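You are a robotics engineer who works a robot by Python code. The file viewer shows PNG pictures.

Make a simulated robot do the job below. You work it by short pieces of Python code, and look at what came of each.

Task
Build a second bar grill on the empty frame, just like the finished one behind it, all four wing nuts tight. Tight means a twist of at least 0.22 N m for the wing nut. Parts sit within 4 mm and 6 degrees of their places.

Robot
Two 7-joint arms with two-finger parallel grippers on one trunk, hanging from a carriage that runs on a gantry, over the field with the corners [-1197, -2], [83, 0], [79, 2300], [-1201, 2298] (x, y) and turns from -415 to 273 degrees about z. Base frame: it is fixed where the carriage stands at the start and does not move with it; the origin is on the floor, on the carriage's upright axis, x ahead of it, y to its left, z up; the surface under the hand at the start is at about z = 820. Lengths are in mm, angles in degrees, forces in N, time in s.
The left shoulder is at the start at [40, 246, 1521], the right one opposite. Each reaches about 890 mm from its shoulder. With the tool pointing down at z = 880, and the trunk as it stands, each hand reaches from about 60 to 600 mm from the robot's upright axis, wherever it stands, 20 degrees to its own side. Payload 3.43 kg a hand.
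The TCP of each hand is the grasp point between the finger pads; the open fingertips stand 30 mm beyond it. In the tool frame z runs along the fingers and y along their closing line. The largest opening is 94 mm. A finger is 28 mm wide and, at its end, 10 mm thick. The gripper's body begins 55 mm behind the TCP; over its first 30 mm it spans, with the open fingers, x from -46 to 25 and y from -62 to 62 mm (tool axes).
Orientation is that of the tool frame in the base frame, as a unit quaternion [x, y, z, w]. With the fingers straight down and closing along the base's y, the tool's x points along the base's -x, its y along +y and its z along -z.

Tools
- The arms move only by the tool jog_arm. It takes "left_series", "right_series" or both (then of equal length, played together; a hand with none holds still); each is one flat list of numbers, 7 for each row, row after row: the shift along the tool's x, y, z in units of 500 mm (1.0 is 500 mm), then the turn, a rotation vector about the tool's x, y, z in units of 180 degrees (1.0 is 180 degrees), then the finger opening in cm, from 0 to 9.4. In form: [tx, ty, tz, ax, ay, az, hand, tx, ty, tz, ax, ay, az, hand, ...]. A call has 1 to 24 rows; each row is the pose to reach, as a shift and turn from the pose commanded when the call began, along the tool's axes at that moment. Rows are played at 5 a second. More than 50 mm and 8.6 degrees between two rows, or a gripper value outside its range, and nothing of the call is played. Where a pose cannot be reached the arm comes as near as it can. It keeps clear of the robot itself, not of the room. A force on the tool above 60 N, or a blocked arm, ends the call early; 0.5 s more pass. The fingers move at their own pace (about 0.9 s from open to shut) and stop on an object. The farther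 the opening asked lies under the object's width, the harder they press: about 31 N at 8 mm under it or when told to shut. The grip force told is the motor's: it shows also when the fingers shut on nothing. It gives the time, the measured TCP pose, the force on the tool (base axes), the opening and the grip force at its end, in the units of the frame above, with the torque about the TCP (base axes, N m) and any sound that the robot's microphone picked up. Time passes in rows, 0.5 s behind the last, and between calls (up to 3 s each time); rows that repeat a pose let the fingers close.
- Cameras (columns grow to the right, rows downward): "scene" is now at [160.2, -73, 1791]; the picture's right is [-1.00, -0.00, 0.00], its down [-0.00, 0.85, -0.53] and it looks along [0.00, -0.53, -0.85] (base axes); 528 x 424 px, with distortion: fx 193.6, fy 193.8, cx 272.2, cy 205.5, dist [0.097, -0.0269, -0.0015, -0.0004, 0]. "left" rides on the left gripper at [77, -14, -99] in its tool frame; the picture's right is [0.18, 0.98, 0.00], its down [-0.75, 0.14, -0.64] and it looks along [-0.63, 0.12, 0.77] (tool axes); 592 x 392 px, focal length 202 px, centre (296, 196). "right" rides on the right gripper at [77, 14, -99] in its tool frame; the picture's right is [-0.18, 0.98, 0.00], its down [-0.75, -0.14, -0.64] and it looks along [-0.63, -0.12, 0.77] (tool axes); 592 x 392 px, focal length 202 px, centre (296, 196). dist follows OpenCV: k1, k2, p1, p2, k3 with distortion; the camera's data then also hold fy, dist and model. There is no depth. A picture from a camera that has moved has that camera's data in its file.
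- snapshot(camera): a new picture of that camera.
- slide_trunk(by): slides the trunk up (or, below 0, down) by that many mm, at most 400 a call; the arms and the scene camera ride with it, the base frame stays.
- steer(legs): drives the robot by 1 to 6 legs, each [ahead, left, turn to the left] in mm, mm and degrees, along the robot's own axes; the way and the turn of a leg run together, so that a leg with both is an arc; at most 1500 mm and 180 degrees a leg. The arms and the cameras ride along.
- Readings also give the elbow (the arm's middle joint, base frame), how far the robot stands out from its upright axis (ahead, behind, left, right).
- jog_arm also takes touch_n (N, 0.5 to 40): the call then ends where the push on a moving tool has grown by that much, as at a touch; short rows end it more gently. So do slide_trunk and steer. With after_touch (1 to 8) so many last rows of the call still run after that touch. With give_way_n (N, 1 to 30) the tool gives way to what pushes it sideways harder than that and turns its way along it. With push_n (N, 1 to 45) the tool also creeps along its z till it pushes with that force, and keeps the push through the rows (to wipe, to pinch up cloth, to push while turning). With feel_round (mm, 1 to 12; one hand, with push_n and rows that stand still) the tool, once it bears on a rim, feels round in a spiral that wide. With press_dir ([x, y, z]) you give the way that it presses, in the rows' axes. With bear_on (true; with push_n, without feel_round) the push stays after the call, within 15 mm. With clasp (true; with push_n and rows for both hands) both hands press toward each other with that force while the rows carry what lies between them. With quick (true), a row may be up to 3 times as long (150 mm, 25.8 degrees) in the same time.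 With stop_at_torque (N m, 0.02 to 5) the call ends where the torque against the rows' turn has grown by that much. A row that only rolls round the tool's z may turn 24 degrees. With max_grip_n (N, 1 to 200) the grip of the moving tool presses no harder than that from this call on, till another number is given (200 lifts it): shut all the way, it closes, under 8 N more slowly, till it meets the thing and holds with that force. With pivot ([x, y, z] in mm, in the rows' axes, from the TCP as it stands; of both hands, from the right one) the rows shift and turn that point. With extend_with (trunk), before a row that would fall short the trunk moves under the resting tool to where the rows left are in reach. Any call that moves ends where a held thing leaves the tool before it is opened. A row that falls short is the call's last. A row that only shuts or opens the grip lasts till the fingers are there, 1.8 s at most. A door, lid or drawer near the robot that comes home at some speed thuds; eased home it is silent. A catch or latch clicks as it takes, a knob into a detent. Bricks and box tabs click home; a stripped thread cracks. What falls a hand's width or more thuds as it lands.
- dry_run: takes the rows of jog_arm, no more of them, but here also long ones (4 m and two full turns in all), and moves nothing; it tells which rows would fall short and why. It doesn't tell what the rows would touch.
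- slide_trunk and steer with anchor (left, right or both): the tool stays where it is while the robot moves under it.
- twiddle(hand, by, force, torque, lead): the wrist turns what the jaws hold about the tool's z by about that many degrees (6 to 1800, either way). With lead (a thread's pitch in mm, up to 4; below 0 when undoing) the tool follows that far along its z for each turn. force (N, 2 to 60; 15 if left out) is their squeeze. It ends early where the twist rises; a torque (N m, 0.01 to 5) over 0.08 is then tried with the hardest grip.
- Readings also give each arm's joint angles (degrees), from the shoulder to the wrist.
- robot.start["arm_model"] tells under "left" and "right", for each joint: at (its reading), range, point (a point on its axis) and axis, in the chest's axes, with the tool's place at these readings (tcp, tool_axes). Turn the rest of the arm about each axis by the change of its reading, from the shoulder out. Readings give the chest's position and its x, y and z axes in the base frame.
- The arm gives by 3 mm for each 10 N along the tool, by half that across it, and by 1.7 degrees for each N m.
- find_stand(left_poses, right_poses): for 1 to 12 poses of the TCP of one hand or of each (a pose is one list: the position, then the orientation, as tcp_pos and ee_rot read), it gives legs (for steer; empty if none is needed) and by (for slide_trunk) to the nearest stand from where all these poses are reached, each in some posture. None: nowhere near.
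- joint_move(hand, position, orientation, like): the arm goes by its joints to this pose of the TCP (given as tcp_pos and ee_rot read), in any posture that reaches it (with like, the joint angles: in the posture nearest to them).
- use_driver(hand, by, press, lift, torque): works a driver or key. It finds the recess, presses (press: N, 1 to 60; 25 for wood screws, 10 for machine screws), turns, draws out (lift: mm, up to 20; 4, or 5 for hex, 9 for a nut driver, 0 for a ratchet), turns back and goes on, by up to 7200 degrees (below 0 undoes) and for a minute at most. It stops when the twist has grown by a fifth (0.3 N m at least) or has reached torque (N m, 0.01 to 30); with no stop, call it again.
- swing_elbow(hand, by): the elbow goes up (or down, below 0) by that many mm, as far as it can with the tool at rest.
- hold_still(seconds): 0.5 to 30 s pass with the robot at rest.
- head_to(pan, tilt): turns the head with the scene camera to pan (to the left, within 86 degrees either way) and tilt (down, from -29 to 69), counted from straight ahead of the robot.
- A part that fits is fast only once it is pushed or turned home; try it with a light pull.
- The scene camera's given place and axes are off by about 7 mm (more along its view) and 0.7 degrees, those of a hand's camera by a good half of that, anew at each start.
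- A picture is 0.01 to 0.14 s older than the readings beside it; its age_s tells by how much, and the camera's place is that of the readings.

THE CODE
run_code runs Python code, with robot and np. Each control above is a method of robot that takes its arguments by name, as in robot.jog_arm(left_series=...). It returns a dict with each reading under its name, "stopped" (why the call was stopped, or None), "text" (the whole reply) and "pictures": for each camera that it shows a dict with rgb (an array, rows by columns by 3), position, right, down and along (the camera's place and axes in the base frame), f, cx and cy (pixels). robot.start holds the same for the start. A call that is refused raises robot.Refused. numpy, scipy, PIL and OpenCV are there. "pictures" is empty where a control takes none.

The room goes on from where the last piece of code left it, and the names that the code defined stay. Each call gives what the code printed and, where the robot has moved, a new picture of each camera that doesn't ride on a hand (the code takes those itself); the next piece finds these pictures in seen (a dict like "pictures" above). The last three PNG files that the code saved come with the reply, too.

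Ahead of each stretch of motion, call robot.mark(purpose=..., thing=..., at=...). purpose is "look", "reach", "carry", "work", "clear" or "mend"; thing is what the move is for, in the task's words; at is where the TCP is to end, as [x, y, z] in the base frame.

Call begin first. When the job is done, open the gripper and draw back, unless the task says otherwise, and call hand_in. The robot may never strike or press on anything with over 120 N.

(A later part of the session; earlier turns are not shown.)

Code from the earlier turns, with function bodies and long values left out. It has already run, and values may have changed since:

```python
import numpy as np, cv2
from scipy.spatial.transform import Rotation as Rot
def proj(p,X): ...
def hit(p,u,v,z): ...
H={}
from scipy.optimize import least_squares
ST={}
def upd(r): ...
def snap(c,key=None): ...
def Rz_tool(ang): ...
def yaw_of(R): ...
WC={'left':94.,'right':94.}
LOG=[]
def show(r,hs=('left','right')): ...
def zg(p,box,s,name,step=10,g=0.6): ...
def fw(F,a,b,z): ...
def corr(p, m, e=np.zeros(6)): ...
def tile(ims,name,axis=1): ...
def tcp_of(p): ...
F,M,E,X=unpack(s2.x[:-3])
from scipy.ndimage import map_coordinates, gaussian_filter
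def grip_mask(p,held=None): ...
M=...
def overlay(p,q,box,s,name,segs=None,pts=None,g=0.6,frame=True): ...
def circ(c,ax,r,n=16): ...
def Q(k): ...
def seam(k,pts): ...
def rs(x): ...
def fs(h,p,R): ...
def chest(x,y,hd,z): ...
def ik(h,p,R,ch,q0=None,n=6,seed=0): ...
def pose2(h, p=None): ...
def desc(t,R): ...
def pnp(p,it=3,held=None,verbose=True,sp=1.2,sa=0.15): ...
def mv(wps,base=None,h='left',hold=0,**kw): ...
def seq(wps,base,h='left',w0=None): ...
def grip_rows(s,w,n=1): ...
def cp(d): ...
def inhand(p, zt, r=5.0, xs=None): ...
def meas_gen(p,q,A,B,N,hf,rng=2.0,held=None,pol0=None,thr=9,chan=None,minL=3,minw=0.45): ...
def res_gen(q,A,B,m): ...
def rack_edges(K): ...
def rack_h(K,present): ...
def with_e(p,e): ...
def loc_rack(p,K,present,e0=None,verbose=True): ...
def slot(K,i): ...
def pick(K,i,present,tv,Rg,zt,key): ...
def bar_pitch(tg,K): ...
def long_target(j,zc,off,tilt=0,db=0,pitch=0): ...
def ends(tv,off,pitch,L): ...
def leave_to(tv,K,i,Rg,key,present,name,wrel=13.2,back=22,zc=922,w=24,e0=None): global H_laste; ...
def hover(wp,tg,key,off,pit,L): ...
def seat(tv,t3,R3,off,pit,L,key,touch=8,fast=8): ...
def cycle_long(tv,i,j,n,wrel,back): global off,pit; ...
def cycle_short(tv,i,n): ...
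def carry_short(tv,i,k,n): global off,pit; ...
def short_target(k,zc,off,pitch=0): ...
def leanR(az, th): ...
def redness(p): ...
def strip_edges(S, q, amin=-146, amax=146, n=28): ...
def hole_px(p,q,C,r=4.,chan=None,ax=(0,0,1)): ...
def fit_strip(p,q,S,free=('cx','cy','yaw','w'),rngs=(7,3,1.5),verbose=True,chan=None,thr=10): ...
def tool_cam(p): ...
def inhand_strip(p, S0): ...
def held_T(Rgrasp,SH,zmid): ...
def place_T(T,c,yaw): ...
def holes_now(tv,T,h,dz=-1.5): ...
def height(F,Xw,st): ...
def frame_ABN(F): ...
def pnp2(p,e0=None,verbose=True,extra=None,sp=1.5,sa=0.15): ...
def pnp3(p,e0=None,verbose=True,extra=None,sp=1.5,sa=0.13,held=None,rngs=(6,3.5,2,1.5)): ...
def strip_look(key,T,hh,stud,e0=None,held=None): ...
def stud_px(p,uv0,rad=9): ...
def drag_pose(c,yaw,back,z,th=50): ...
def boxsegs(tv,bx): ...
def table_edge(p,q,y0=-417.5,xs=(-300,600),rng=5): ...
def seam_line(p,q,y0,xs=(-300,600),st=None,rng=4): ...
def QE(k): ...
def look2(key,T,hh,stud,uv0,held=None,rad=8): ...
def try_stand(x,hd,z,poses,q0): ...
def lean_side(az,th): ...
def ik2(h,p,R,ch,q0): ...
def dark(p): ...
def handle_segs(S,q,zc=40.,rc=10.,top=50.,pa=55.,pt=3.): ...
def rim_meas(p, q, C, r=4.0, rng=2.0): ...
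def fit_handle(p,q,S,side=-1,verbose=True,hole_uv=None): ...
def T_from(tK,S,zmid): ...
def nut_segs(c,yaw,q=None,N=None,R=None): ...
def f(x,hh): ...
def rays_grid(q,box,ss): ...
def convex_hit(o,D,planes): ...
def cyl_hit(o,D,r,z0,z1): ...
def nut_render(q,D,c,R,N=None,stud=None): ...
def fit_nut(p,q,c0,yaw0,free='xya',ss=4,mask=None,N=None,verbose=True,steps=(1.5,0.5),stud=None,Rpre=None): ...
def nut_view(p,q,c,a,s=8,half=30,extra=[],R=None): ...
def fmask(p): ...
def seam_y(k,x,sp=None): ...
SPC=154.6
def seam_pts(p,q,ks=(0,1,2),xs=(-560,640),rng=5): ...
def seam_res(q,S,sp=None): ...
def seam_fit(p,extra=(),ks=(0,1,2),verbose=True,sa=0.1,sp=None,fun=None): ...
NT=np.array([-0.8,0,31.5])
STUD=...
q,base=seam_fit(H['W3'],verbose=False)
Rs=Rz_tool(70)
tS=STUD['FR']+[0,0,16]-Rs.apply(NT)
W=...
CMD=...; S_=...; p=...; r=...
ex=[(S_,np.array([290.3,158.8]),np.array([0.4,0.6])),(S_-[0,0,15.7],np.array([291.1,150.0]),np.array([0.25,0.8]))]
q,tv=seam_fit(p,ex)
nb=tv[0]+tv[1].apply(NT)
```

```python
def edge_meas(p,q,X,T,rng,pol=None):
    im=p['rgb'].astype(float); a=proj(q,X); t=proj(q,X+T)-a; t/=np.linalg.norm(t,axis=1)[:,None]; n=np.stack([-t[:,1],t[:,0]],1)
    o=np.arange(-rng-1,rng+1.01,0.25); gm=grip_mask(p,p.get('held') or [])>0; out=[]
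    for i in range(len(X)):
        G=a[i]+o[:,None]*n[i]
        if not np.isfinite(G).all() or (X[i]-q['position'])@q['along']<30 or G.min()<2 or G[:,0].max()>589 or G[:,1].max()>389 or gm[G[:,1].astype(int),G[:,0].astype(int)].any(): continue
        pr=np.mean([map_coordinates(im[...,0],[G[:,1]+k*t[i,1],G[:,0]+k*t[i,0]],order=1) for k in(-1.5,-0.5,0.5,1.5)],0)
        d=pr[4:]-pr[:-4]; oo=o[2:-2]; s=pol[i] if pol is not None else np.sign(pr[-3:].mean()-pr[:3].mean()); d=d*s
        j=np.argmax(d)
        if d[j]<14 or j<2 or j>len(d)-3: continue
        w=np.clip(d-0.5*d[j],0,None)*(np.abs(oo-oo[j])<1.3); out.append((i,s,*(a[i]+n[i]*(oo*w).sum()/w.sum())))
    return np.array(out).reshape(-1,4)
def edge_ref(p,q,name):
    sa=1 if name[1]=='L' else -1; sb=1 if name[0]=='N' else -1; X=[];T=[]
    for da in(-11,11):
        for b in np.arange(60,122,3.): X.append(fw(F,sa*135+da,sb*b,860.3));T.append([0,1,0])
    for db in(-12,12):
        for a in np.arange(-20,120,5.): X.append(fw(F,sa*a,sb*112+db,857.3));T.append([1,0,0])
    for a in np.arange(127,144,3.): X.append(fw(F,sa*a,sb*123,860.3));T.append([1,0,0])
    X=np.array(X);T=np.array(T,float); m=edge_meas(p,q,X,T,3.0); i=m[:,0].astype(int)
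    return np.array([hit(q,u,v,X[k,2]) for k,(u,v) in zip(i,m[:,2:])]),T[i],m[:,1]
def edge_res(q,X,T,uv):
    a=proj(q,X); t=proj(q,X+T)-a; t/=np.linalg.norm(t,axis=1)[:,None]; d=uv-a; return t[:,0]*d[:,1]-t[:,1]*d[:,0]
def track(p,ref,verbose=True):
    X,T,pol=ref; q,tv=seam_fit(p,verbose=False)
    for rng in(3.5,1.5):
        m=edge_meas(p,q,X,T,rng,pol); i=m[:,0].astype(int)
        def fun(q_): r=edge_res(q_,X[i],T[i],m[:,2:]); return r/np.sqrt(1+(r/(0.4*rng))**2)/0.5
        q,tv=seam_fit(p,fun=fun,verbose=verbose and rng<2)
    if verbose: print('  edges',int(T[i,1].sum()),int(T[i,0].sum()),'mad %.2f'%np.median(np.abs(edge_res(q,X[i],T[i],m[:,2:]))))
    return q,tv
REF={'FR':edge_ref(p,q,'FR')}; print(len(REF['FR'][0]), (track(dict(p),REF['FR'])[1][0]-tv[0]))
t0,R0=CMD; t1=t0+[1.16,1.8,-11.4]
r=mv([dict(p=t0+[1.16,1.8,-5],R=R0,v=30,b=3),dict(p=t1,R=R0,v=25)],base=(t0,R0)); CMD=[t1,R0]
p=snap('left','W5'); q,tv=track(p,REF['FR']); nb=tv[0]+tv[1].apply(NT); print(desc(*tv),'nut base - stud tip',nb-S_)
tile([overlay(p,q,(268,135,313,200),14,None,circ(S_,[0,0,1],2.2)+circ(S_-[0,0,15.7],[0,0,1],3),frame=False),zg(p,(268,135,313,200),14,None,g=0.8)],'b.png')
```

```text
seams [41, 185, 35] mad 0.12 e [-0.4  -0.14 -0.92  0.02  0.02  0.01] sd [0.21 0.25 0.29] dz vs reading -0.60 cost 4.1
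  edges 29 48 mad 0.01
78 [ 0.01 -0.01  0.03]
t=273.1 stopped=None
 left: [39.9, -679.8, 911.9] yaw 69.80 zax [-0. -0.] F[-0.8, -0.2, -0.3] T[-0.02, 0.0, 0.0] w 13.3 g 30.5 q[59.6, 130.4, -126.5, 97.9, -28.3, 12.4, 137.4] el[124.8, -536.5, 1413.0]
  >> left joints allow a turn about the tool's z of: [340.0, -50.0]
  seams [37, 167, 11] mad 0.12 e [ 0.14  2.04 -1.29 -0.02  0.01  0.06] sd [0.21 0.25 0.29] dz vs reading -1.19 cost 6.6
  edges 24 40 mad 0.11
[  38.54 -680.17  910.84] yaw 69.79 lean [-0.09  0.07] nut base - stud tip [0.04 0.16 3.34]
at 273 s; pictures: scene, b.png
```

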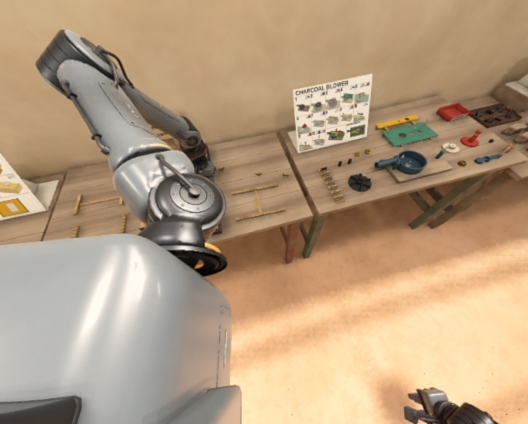

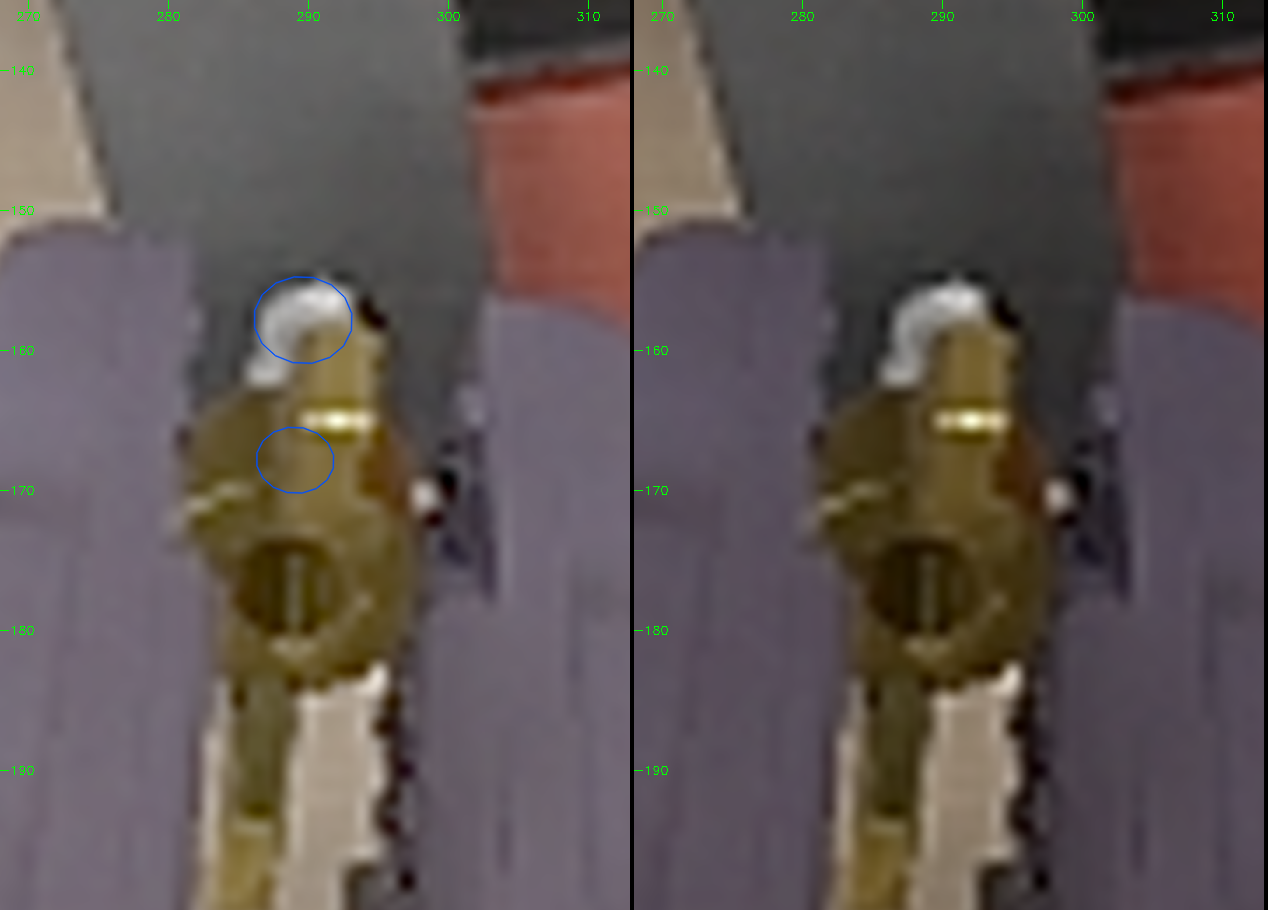

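```python
t0,R0=CMD
r=mv([dict(p=t0+[0,0,-9],R=R0,v=6)],base=(t0,R0),touch_n=3)
p=snap('left','W6'); q,tv=track(p,REF['FR']); nb=tv[0]+tv[1].apply(NT); print(desc(*tv),'nut base - stud tip',nb-S_)
tile([overlay(p,q,(268,135,313,200),14,None,circ(S_,[0,0,1],2.2)+circ(S_-[0,0,15.7],[0,0,1],3),frame=False),zg(p,(268,135,313,200),14,None,g=0.8)],'b.png')
```

```text
t=275.0 stopped=None
 left: [39.6, -680.5, 903.2] yaw 69.80 zax [-0.  0.] F[0.4, 0.5, -0.5] T[0.04, -0.02, -0.02] w 13.3 g 31.2 q[60.7, 129.5, -128.0, 97.0, -27.6, 12.1, 137.4] el[120.8, -537.6, 1408.2]
  >> left joints allow a turn about the tool's z of: [340.0, -50.0]
  seams [40, 88, 27] mad 0.14 e [-0.31 -0.08  0.71 -0.    0.06  0.05] sd [0.21 0.28 0.27] dz vs reading 0.12 cost 8.7
  edges 17 33 mad 0.14
[  38.78 -679.99  902.74] yaw 69.84 lean [-0.01  0.13] nut base - stud tip [ 0.32  0.37 -4.76]
at 275 s; pictures: scene, b.png
```

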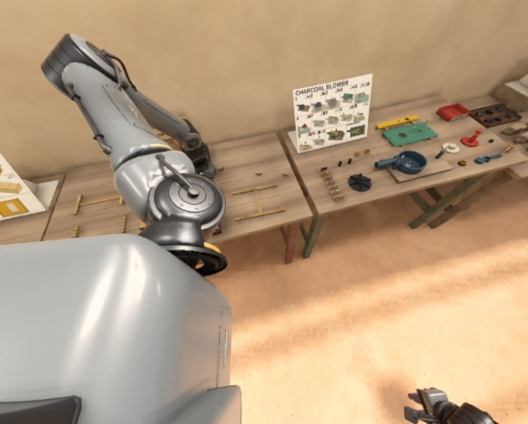

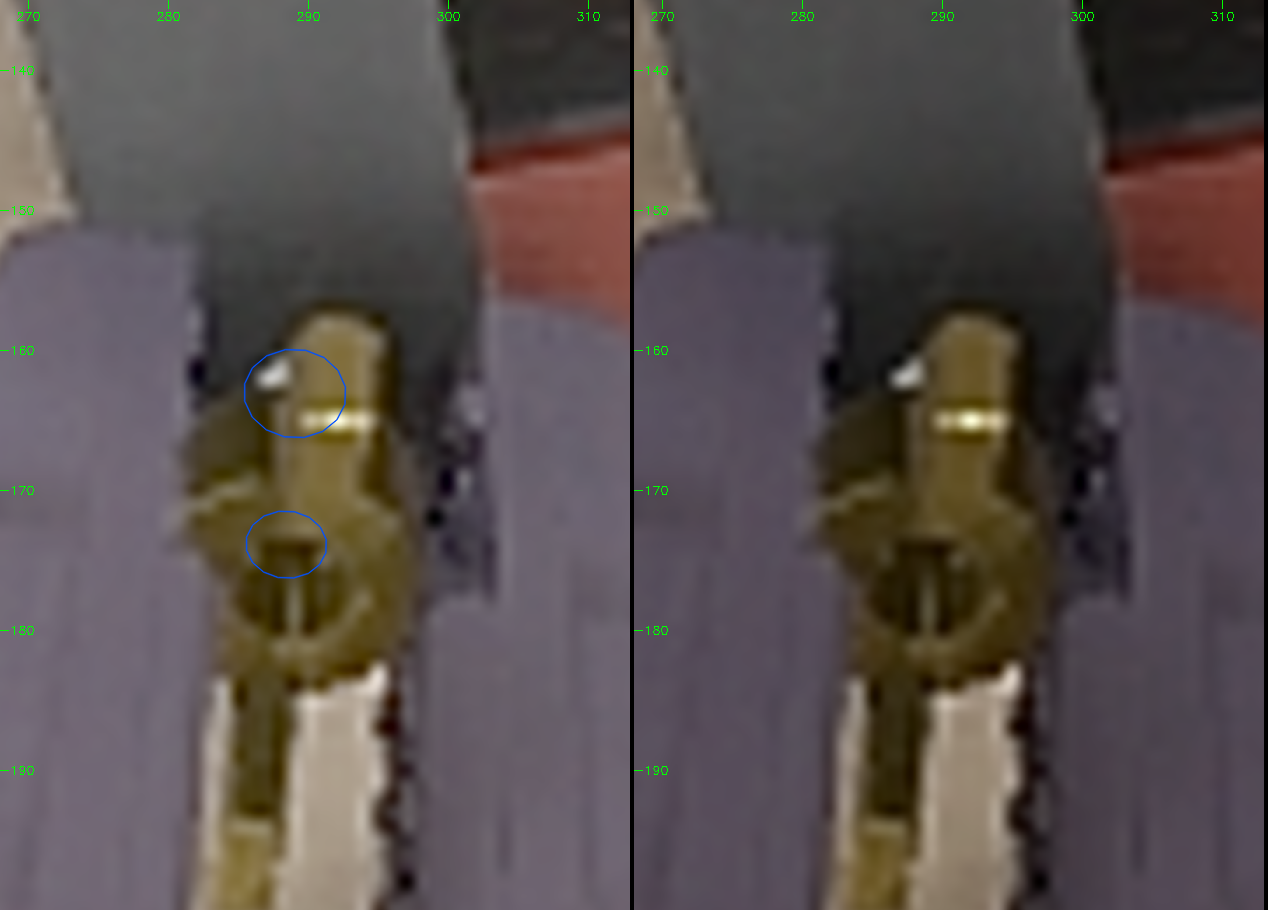

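```python
t0=CMD[0]+[0,0,-9]; R0=CMD[1]
r=mv([dict(p=t0+[0,0,-10],R=R0,v=6)],base=(t0,R0),touch_n=3)
p=snap('left','W7'); q,tv=track(p,REF['FR']); nb=tv[0]+tv[1].apply(NT); print(desc(*tv),'nut base - stud tip',nb-S_)
tile([overlay(p,q,(268,135,313,200),14,None,circ(S_,[0,0,1],2.2)+circ(S_-[0,0,15.7],[0,0,1],3),frame=False),zg(p,(268,135,313,200),14,None,g=0.8)],'b.png')
```

```text
t=276.5 stopped=stopped in row 5 (left hand): the force on the tool changed by as much as was asked; the commanded pose now lies on the row's line, as far along as the tool got
 left: [40.1, -680.7, 897.9] yaw 69.80 zax [-0. -0.] F[-0.2, -0.2, 1.1] T[0.0, 0.04, 0.0] w 13.3 g 31.0 q[61.4, 129.0, -129.0, 96.5, -27.2, 11.9, 137.4] el[123.2, -541.8, 1403.5]
  >> left joints allow a turn about the tool's z of: [340.0, -50.0] | stopped in row 5 (left hand): the force on the tool changed by as much as was asked; the commanded pose now lies on the row's line, as far along as the tool got
  seams [35, 89, 30] mad 0.13 e [ 0.06  0.7  -0.46  0.02 -0.    0.02] sd [0.2  0.27 0.26] dz vs reading -0.42 cost 6.8
  edges 13 37 mad 0.10
[  38.84 -680.3   897.5 ] yaw 69.82 lean [-0.12  0.13] nut base - stud tip [  0.33   0.06 -10.  ]
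at 277 s; pictures: scene, b.png
```

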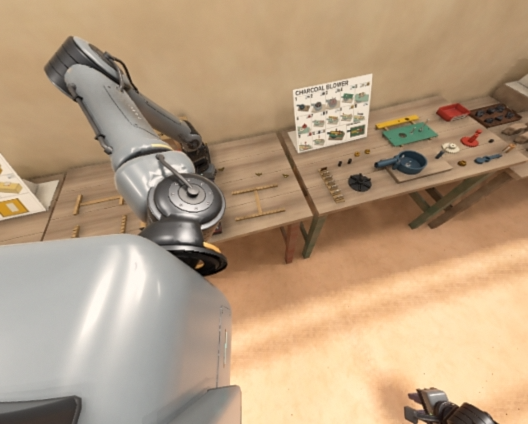

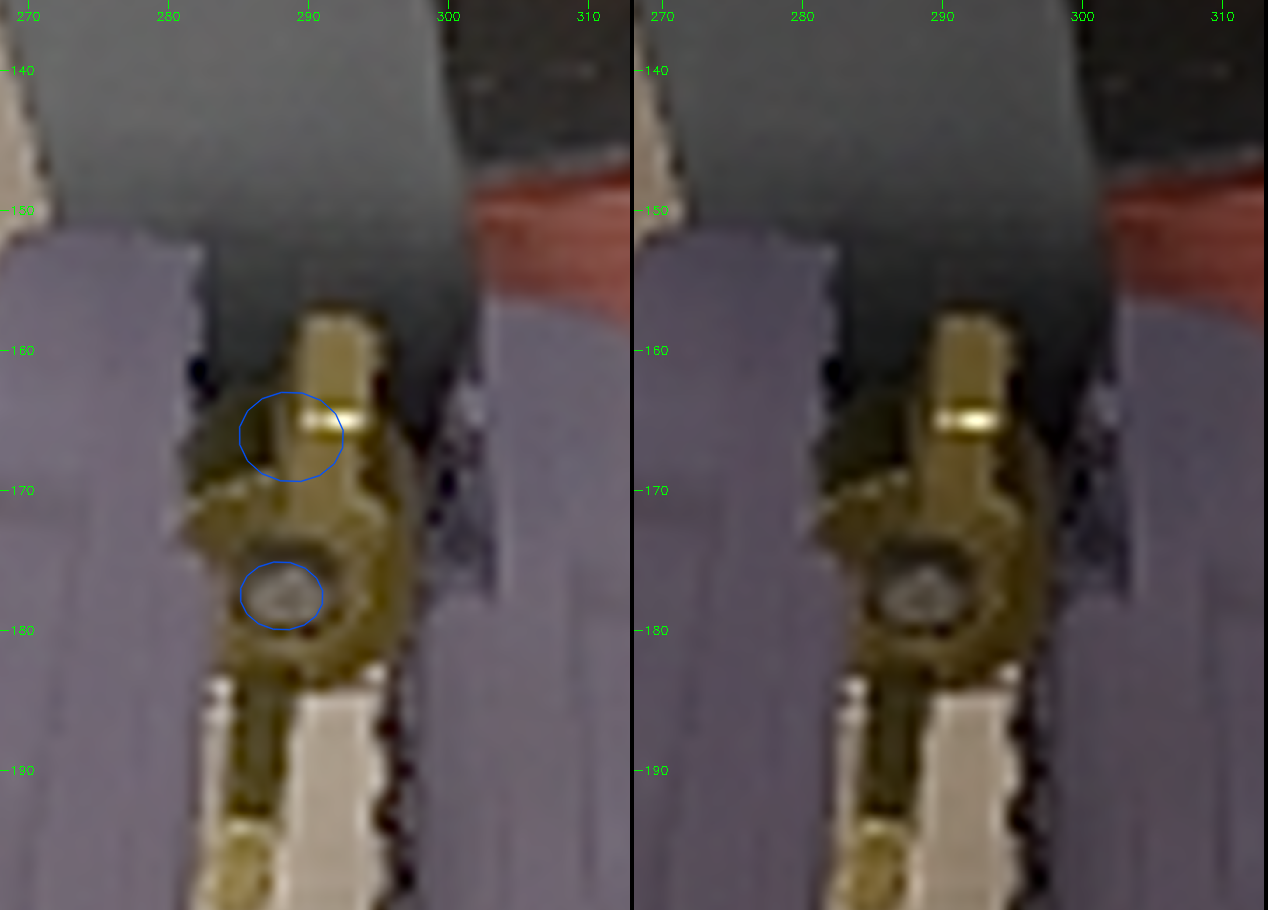

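```python
robot.mark(purpose='work',thing='wing nut',at=[float(S_[0]),float(S_[1]),892.])
ser=[]
for i in range(1,23): ser+=[0,0,0,0,0,i/22,0]
r=upd(robot.jog_arm(left_series=ser,push_n=3,pivot=[-0.8,0,0],stop_at_torque=0.18)); LOG.append(r['text']); show(r,['left'])
p=snap('left','W8'); q,tv=track(p,REF['FR']); nb=tv[0]+tv[1].apply(NT); print(desc(*tv),'nut base - stud tip',nb-S_)
tile([overlay(p,q,(268,135,313,200),14,None,circ(S_,[0,0,1],2.2)+circ(S_-[0,0,15.7],[0,0,1],3),frame=False),zg(p,(268,135,313,200),14,None,g=0.8)],'b.png')
tile([overlay(p,q,(0,0,592,392),2,None,None,g=0.7)],'a.png')
```

```text
t=281.4 stopped=None
 left: [38.4, -681.8, 897.5] yaw -110.20 zax [-0. -0.] F[-1.5, -2.0, 1.7] T[-0.06, 0.02, 0.08] w 13.3 g 30.9 q[17.8, 112.4, -121.4, 97.1, 11.9, 14.1, -19.0] el[-14.8, -561.4, 1426.1]
  >> left joints allow a turn about the tool's z of: [160.0, -230.0]
  seams [80, 141, 0] mad 0.13 e [ 0.09  0.22 -1.65  0.08  0.07  0.23] sd [1.1  0.25 0.3 ] dz vs reading -1.61 cost 15.5
  edges 0 36 mad 0.34
[  37.85 -681.27  896.03] yaw -110.00 lean [-0.3  -0.26] nut base - stud tip [ -0.21   0.38 -11.48]
at 281 s; pictures: scene, b.png, a.png
```

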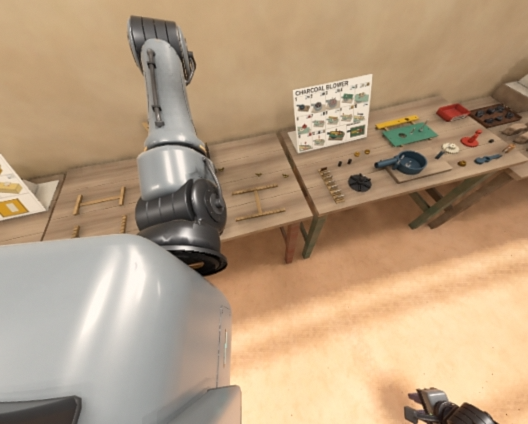

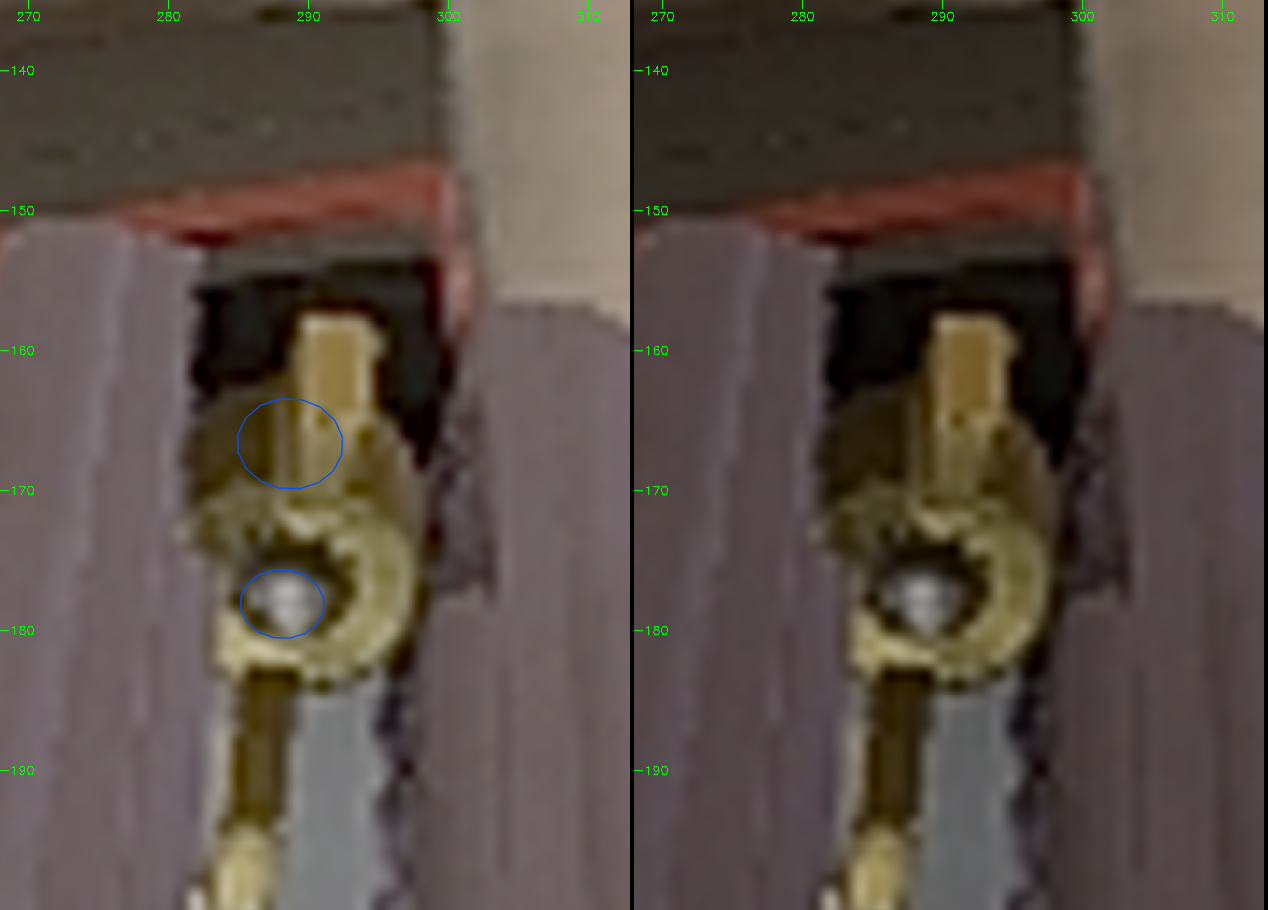

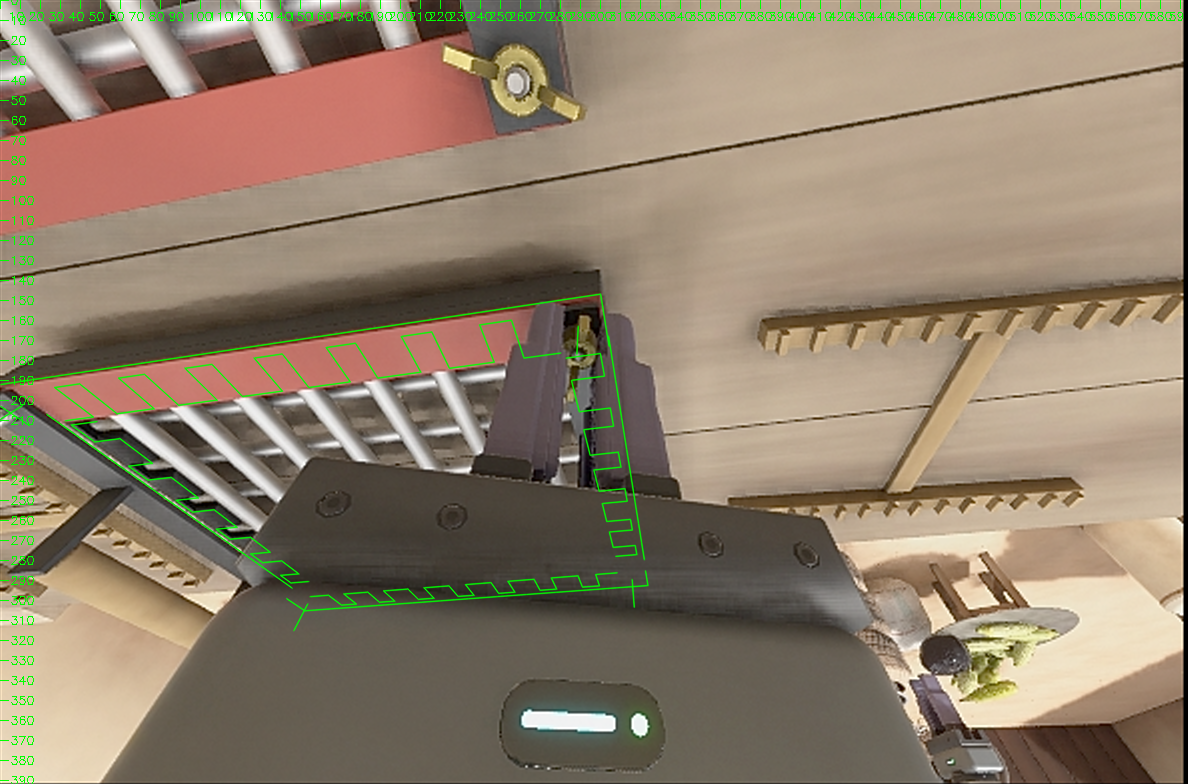

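```python
def J(ser,quiet=False,**kw):
    r=upd(robot.jog_arm(left_series=[float(x) for x in ser],**kw)); LOG.append(r['text']); WC['left']=ser[-1]*10
    R=Rot.from_quat(r['left_ee_rot']); known=('time_s','left_','right_','trunk travel','robot x','stands out','chest','head pan','left joints','right joints')
    if not quiet: print('t',r['time_s'],r['left_tcp_pos'],'yaw %.1f'%yaw_of(R),'F',r['left_ft_force'],'T',r['left_wrist_torque'],'w',r['left_gripper_width'],'q7',r['left_joint angles'][6],'q1',r['left_joint angles'][0],[l for l in r['text'].split('\n') if not l.startswith(known)])
    return r
def rw(d,ang,w): return [d[0]/500,d[1]/500,d[2]/500,0,0,ang/180,w/10]
def turn_rows(deg,step,d=(0,0,0),a0=0,w=0):
    n=int(np.ceil(abs(deg)/step-1e-9)); return sum([rw(d,a0+deg*i/n,w) for i in range(1,n+1)],[])
def back_rows(d=(0,0,0),deg=180,w=44):
    s=rw((0,0,0),0,w)+rw(d,-8,w)+turn_rows(-(deg-8),23.9,d,-8,w); return s+rw(d,-deg,w)+rw(d,-deg,0)
def zlook(key,S,verbose=True):
    p=snap('left',key); p['held']=[]; q,tv=seam_fit(p,verbose=False)
    if verbose: print('   look',key,'tcp-stud',(tv[0]-S).round(2),'reading z %.1f cam z %.1f'%(p['tcp'][2],tcp_of(p)[0][2]))
    return p,q,tv
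zlook('W8',S_)
J(turn_rows(90,8.4),push_n=3,pivot=[-0.8,0,0],stop_at_torque=0.18)
zlook('W9',S_)
J(back_rows((-0.8,0,0)))
p,q,tv=zlook('W10',S_)
tile([zg(H[k],(268,140,313,205),9,None,g=0.8) for k in('W9','W10')],'b.png')
```

```text
look W8 tcp-stud [-0.07 -0.29 20.97] reading z 897.5 cam z 897.6
t 284.0 [38.1, -681.1, 897.6] yaw 159.9 F [-1.2, -0.3, 2.4] T [0.02, -0.02, 0.04] w 13.3 q7 -102.2 q1 -1.9 []
   look W9 tcp-stud [-0.55 -0.05 20.93] reading z 897.6 cam z 897.0
t 287.6 [39.0, -683.2, 896.1] yaw -19.7 F [0.1, -1.3, 0.4] T [-0.1, 0.01, 0.0] w 13.3 q7 63.3 q1 35.9 []
   look W10 tcp-stud [ 0.79 -0.1  19.08] reading z 896.1 cam z 893.5
at 288 s; pictures: scene, b.png
```

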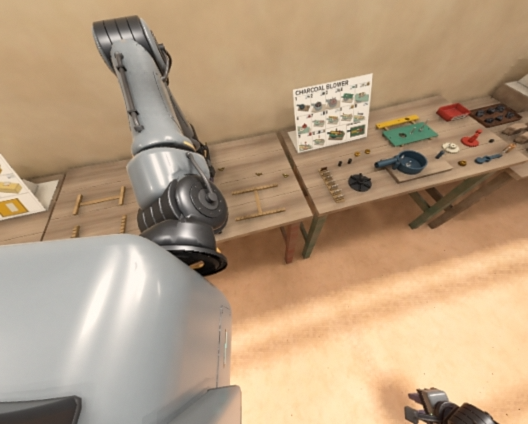

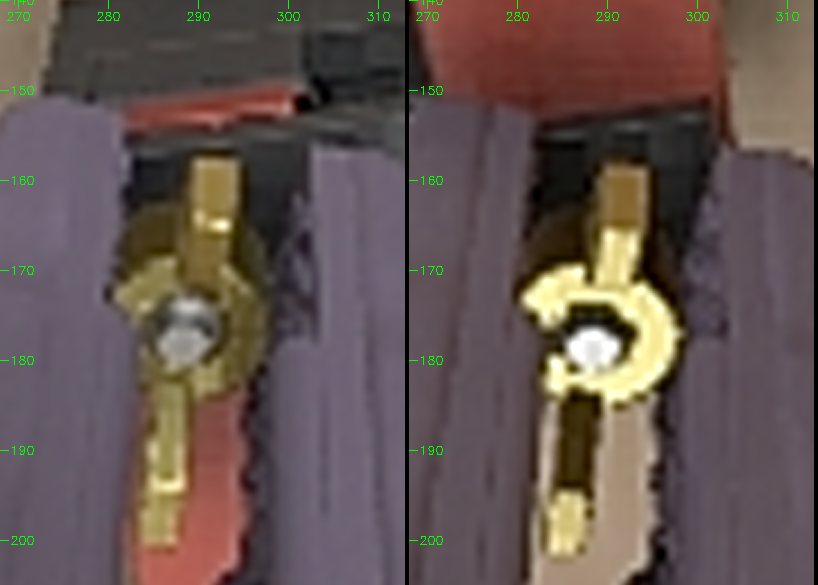

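```python
J(turn_rows(180,23),push_n=3,stop_at_torque=0.18)
p,q,tv=zlook('W11',S_)
tile([zg(H[k],(268,140,313,205),9,None,g=0.8) for k in('W9','W10','W11')],'b.png')
```

```text
t 289.9 [38.4, -681.1, 894.5] yaw 160.2 F [-2.8, 0.5, 2.3] T [0.09, 0.06, 0.02] w 13.0 q7 -101.0 q1 -4.8 []
   look W11 tcp-stud [-0.45 -0.15 19.04] reading z 894.5 cam z 895.0
at 290 s; pictures: scene, b.png
```

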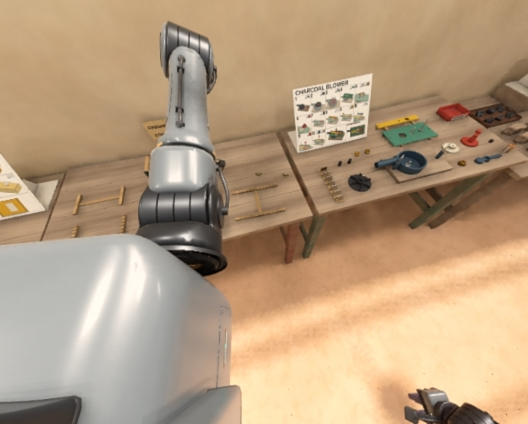

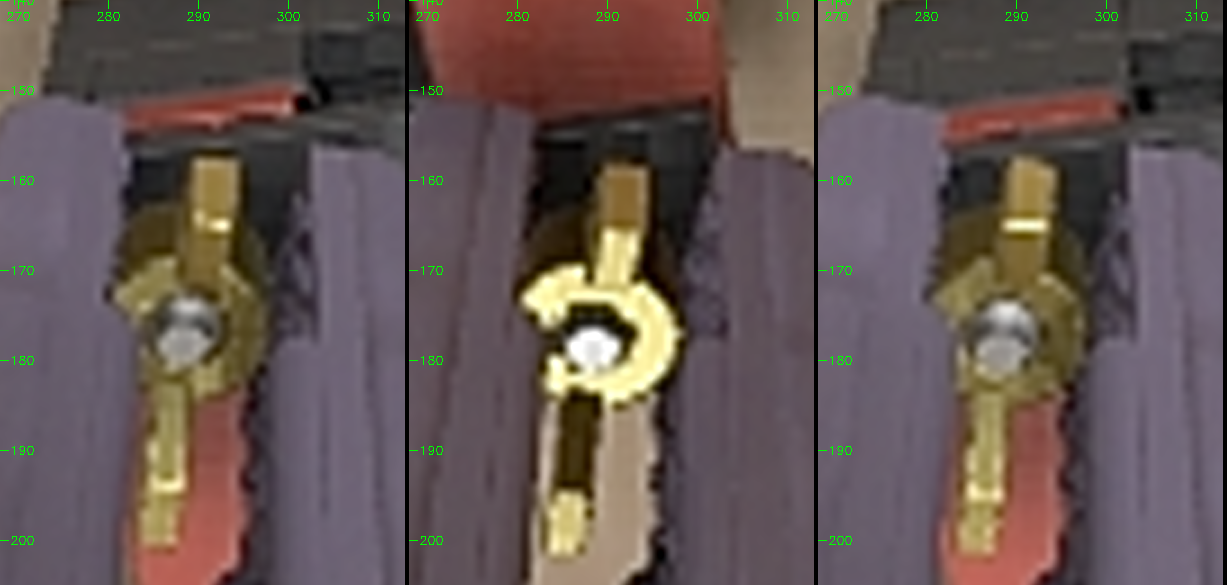

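```python
print(ST["left joints allow a turn about the tool's z of"],ST['left_joint angles'])
ser=turn_rows(55,24)+turn_rows(-360,24,a0=55)
print(len(ser)//7, robot.dry_run(left_series=ser)['text'])
```

```text
[70.0, -320.0] [-4.8, 108.2, -110.2, 96.4, 25.1, 12.2, -101.0]
18 every row is in reach
at 290 s; pictures: scene
```

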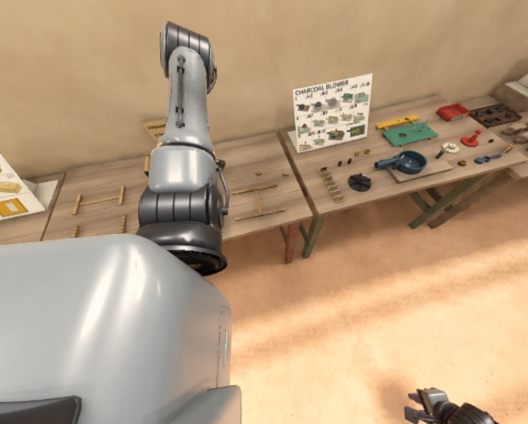

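```python
def back_rows(d=(0,0,0),deg=360,w=44):
    s=rw((0,0,0),0,w)+rw(d,-8,w)+turn_rows(-(deg-8),23.9,d,-8,w); return s+rw(d,-deg,0)
J(turn_rows(55,20),stop_at_torque=0.18)
J(back_rows((0,0,-2.3)))
zlook('W12',S_)
J(turn_rows(360,23.9),stop_at_torque=0.18)
p,q,tv=zlook('W13',S_)
tile([zg(H[k],(268,140,313,205),9,None,g=0.8) for k in('W11','W12','W13')],'b.png')
```

```text
t 291.0 [39.1, -680.9, 894.3] yaw 105.0 F [-2.1, -1.4, 1.1] T [0.0, 0.02, 0.06] w 13.0 q7 -153.5 q1 -15.0 []
t 296.3 [38.0, -681.0, 895.1] yaw 104.9 F [-1.1, -0.3, 0.0] T [-0.02, 0.04, -0.01] w 13.0 q7 170.2 q1 65.4 []
   look W12 tcp-stud [-0.51 -0.8  18.47] reading z 895.1 cam z 895.8
t 299.9 [38.2, -681.5, 895.1] yaw 104.8 F [-3.5, -1.0, -0.2] T [-0.05, 0.09, -0.01] w 13.0 q7 -154.0 q1 -13.4 []
   look W13 tcp-stud [-0.06 -1.07 18.11] reading z 895.1 cam z 894.2
at 300 s; pictures: scene, b.png
```

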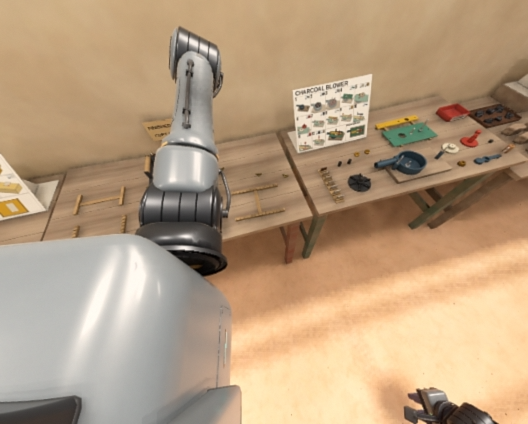

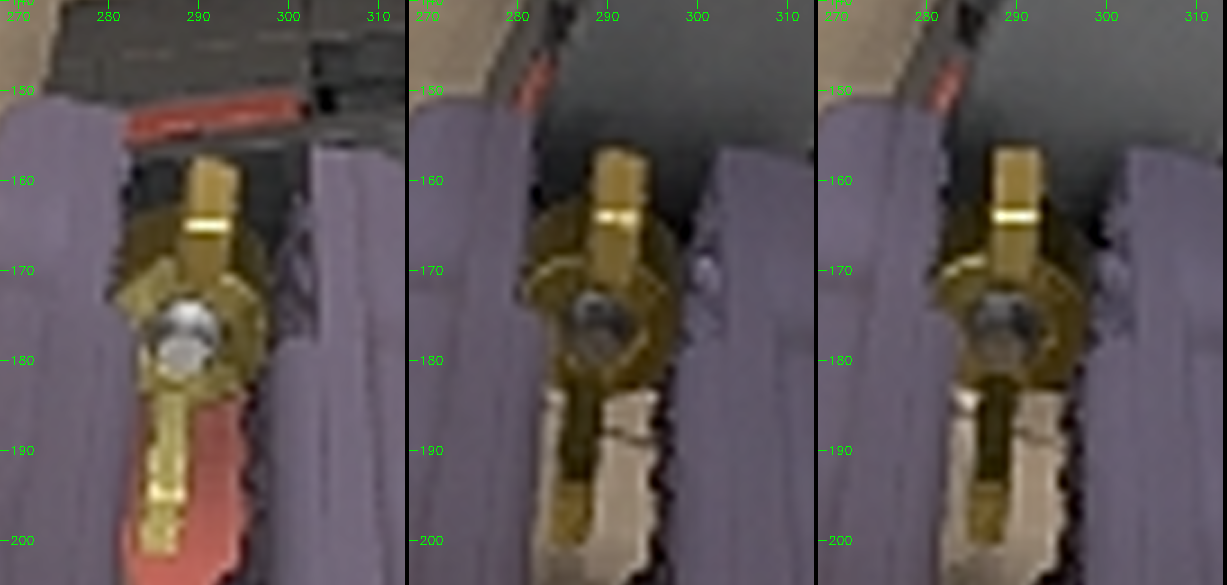

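```python
for k in('W7','W12','W13'):
    H[k]['held']=[]; q,tv=track(H[k],REF['FR']); print(k,(tv[0]-S_).round(2))
tile([zg(H[k],(276,160,302,190),14,None,g=0.6,step=0) for k in('W7','W12','W13')],'a.png')
tile([zg(H[k],(276,160,302,190),14,None,g=0.8,step=0) for k in('W8','W9','W11')],'b.png')
tile([zg(H['W8'],(215,10,300,70),12,None,g=0.8)],'c.png')
```

```text
seams [35, 89, 30] mad 0.13 e [ 0.06  0.7  -0.46  0.02 -0.    0.02] sd [0.2  0.27 0.26] dz vs reading -0.42 cost 6.8
  edges 13 37 mad 0.10
W7 [ 0.67  0.74 21.5 ]
  seams [0, 64, 44] mad 0.12 e [ 0.77  0.18 -1.14  0.06 -0.02  0.09] sd [0.4  0.26 0.65] dz vs reading -0.80 cost 5.3
  edges 4 25 mad 0.10
W12 [-0.05 -0.5  18.58]
  seams [0, 63, 50] mad 0.22 e [-0.   -0.04 -0.06  0.03  0.15  0.42] sd [0.37 0.27 0.62] dz vs reading -0.49 cost 18.7
  edges 5 35 mad 0.18
W13 [ 0.07 -0.24 18.07]
at 300 s; pictures: a.png, b.png, c.png
```

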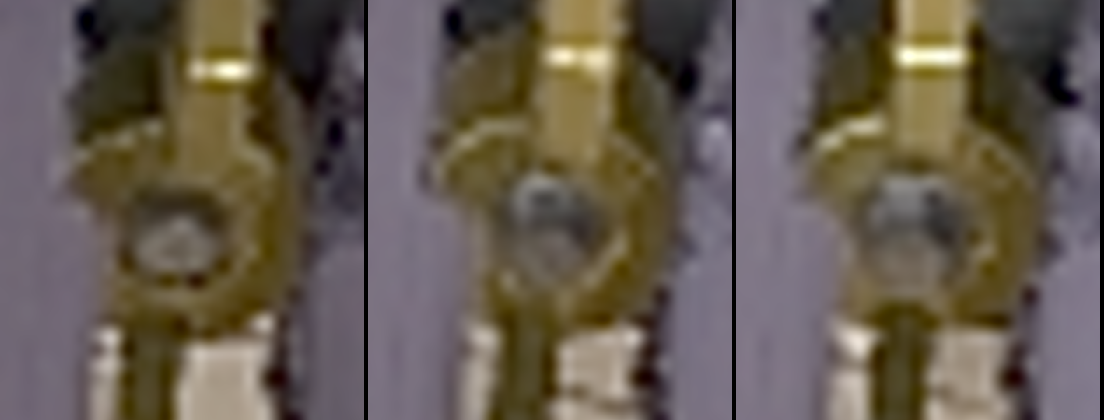

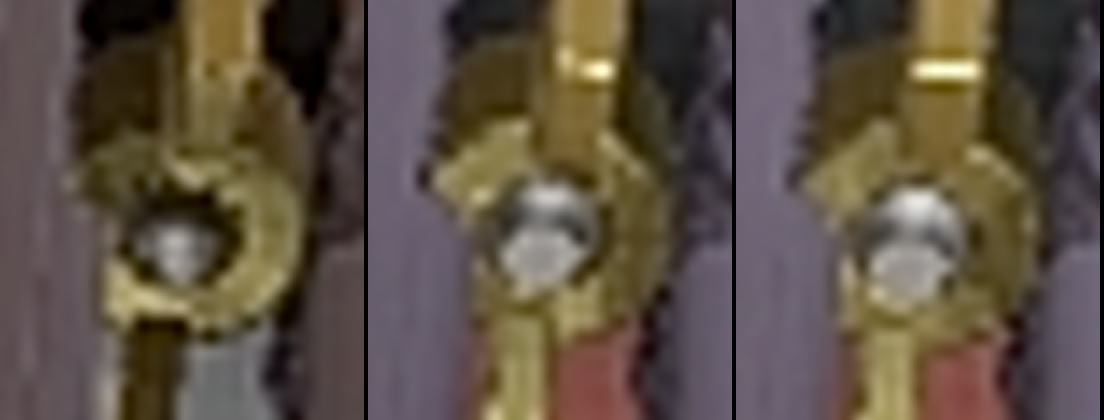

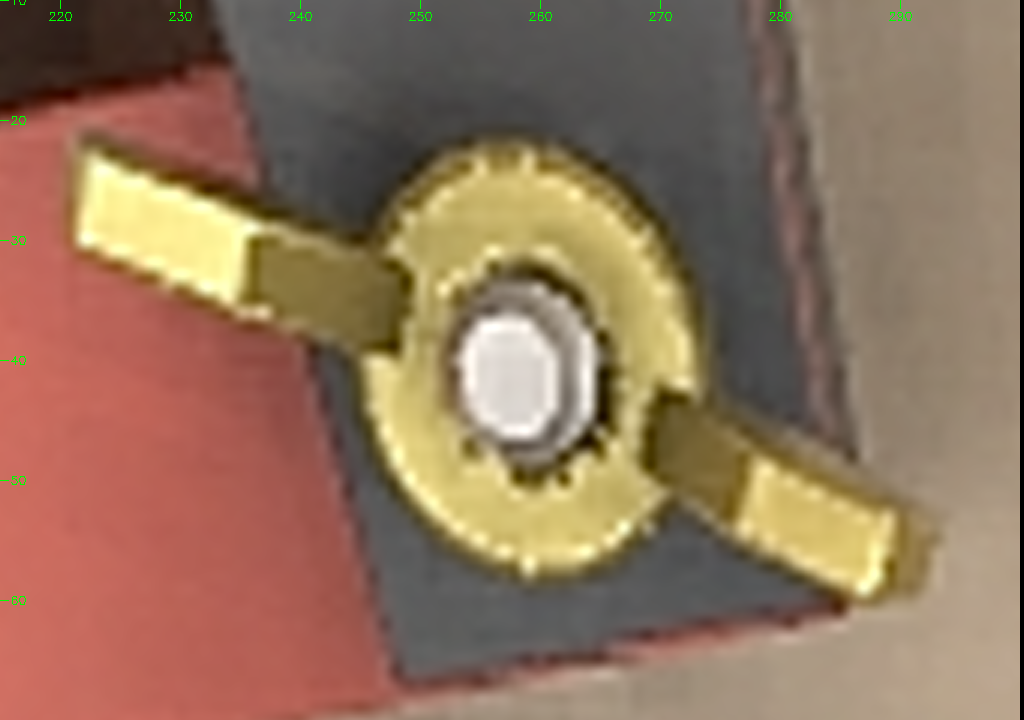

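```python
J(back_rows((0,0,0.3)))
zlook('W14',S_)
r=J(turn_rows(360,23.9),stop_at_torque=0.18)
p,q,tv=zlook('W15',S_)
for k in('W14','W15'): q,tv=track(H[k],REF['FR'],verbose=False); print(k,(tv[0]-S_).round(2))
tile([zg(H[k],(272,150,306,205),10,None,g=0.6) for k in('W13','W14','W15')],'b.png')
```

```text
t 305.7 [38.3, -682.2, 895.8] yaw 105.3 F [-2.4, -1.2, 0.3] T [-0.05, 0.01, 0.0] w 13.0 q7 169.8 q1 66.9 []
   look W14 tcp-stud [ 0.18 -1.06 18.56] reading z 895.8 cam z 895.0
t 309.3 [38.3, -682.3, 894.6] yaw 105.0 F [-2.6, -2.0, 0.3] T [-0.09, 0.02, 0.05] w 12.9 q7 -154.0 q1 -12.8 []
   look W15 tcp-stud [ 0.12 -1.39 17.67] reading z 894.6 cam z 893.1
W14 [ 0.37 -0.82 18.52]
W15 [ 0.18 -0.7  17.99]
at 309 s; pictures: scene, b.png
```

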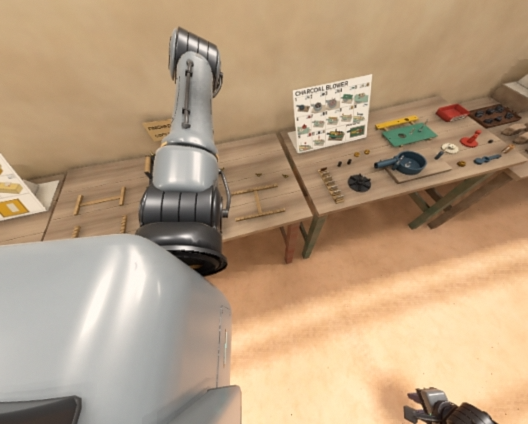

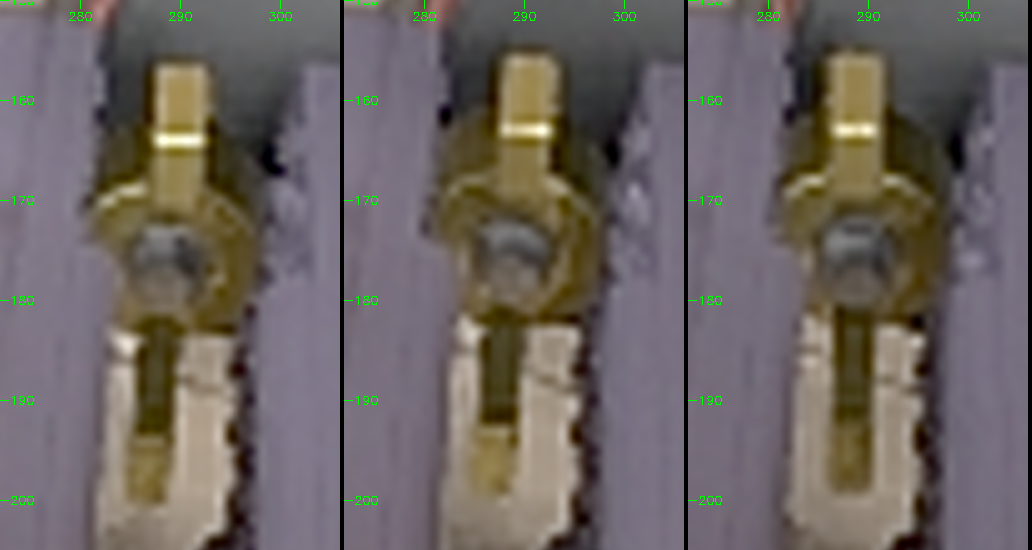

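```python
def tl(d): return Rot.from_quat(ST['left_ee_rot']).inv().apply(d)
J(back_rows(tl([-0.3,-0.2,-0.7])))
zlook('W16',S_)
r=J(turn_rows(360,23.9),stop_at_torque=0.18)
p,q,tv=zlook('W17',S_)
for k in('W16','W17'): q,tv=track(H[k],REF['FR'],verbose=False); print(k,(tv[0]-S_).round(2))
tile([zg(H[k],(272,150,306,205),10,None,g=0.6) for k in('W15','W16','W17')],'b.png')
```

```text
t 314.7 [39.6, -681.2, 895.1] yaw 105.1 F [-2.1, -1.2, 0.7] T [-0.01, 0.05, -0.03] w 12.9 q7 170.6 q1 65.3 []
   look W16 tcp-stud [ 0.87 -1.3  18.15] reading z 895.1 cam z 893.9
t 317.7 [39.4, -682.0, 893.7] yaw -152.3 F [-2.2, -2.5, -0.1] T [0.0, 0.01, -0.18] w 12.6 q7 -56.6 q1 5.8 ['stopped in row 13 (left hand): the torque grew by the amount asked; the commanded pose is now the measured one']
   look W17 tcp-stud [ 0.13  0.22 18.24] reading z 893.7 cam z 893.8
W16 [ 0.35 -1.01 18.19]
W17 [ 0.13  0.22 18.24]
at 318 s; pictures: scene, b.png
```

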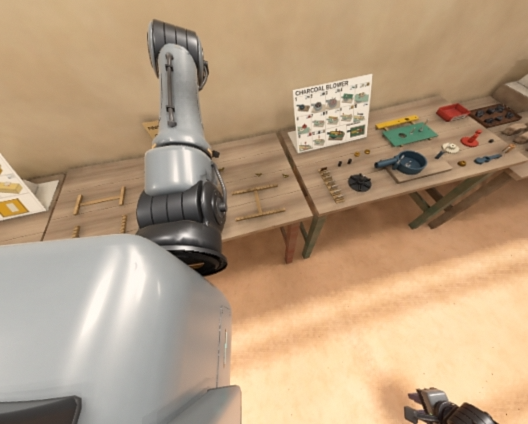

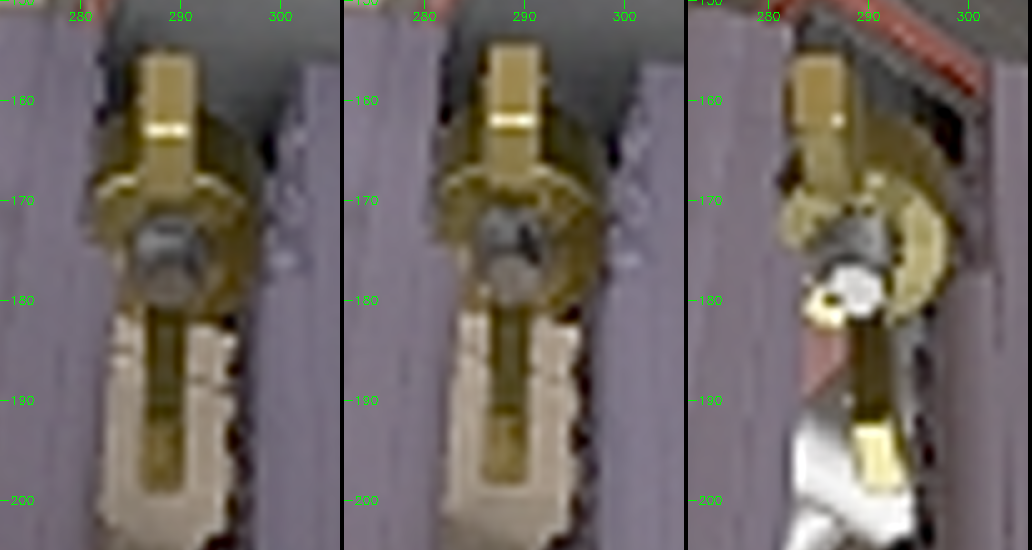

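```python
r=J(turn_rows(8,2)+rw((0,0,0),8,0),stop_at_torque=0.6)
p=snap('left','W18')
tile([zg(H[k],(272,150,306,205),10,None,g=0.6) for k in('W17','W18')],'b.png')
```

```text
t 319.2 [39.6, -682.0, 893.7] yaw -159.0 F [-2.3, -2.8, -0.2] T [0.13, -0.12, 0.19] w 12.7 q7 -62.8 q1 4.5 []
at 319 s; pictures: scene, b.png
```

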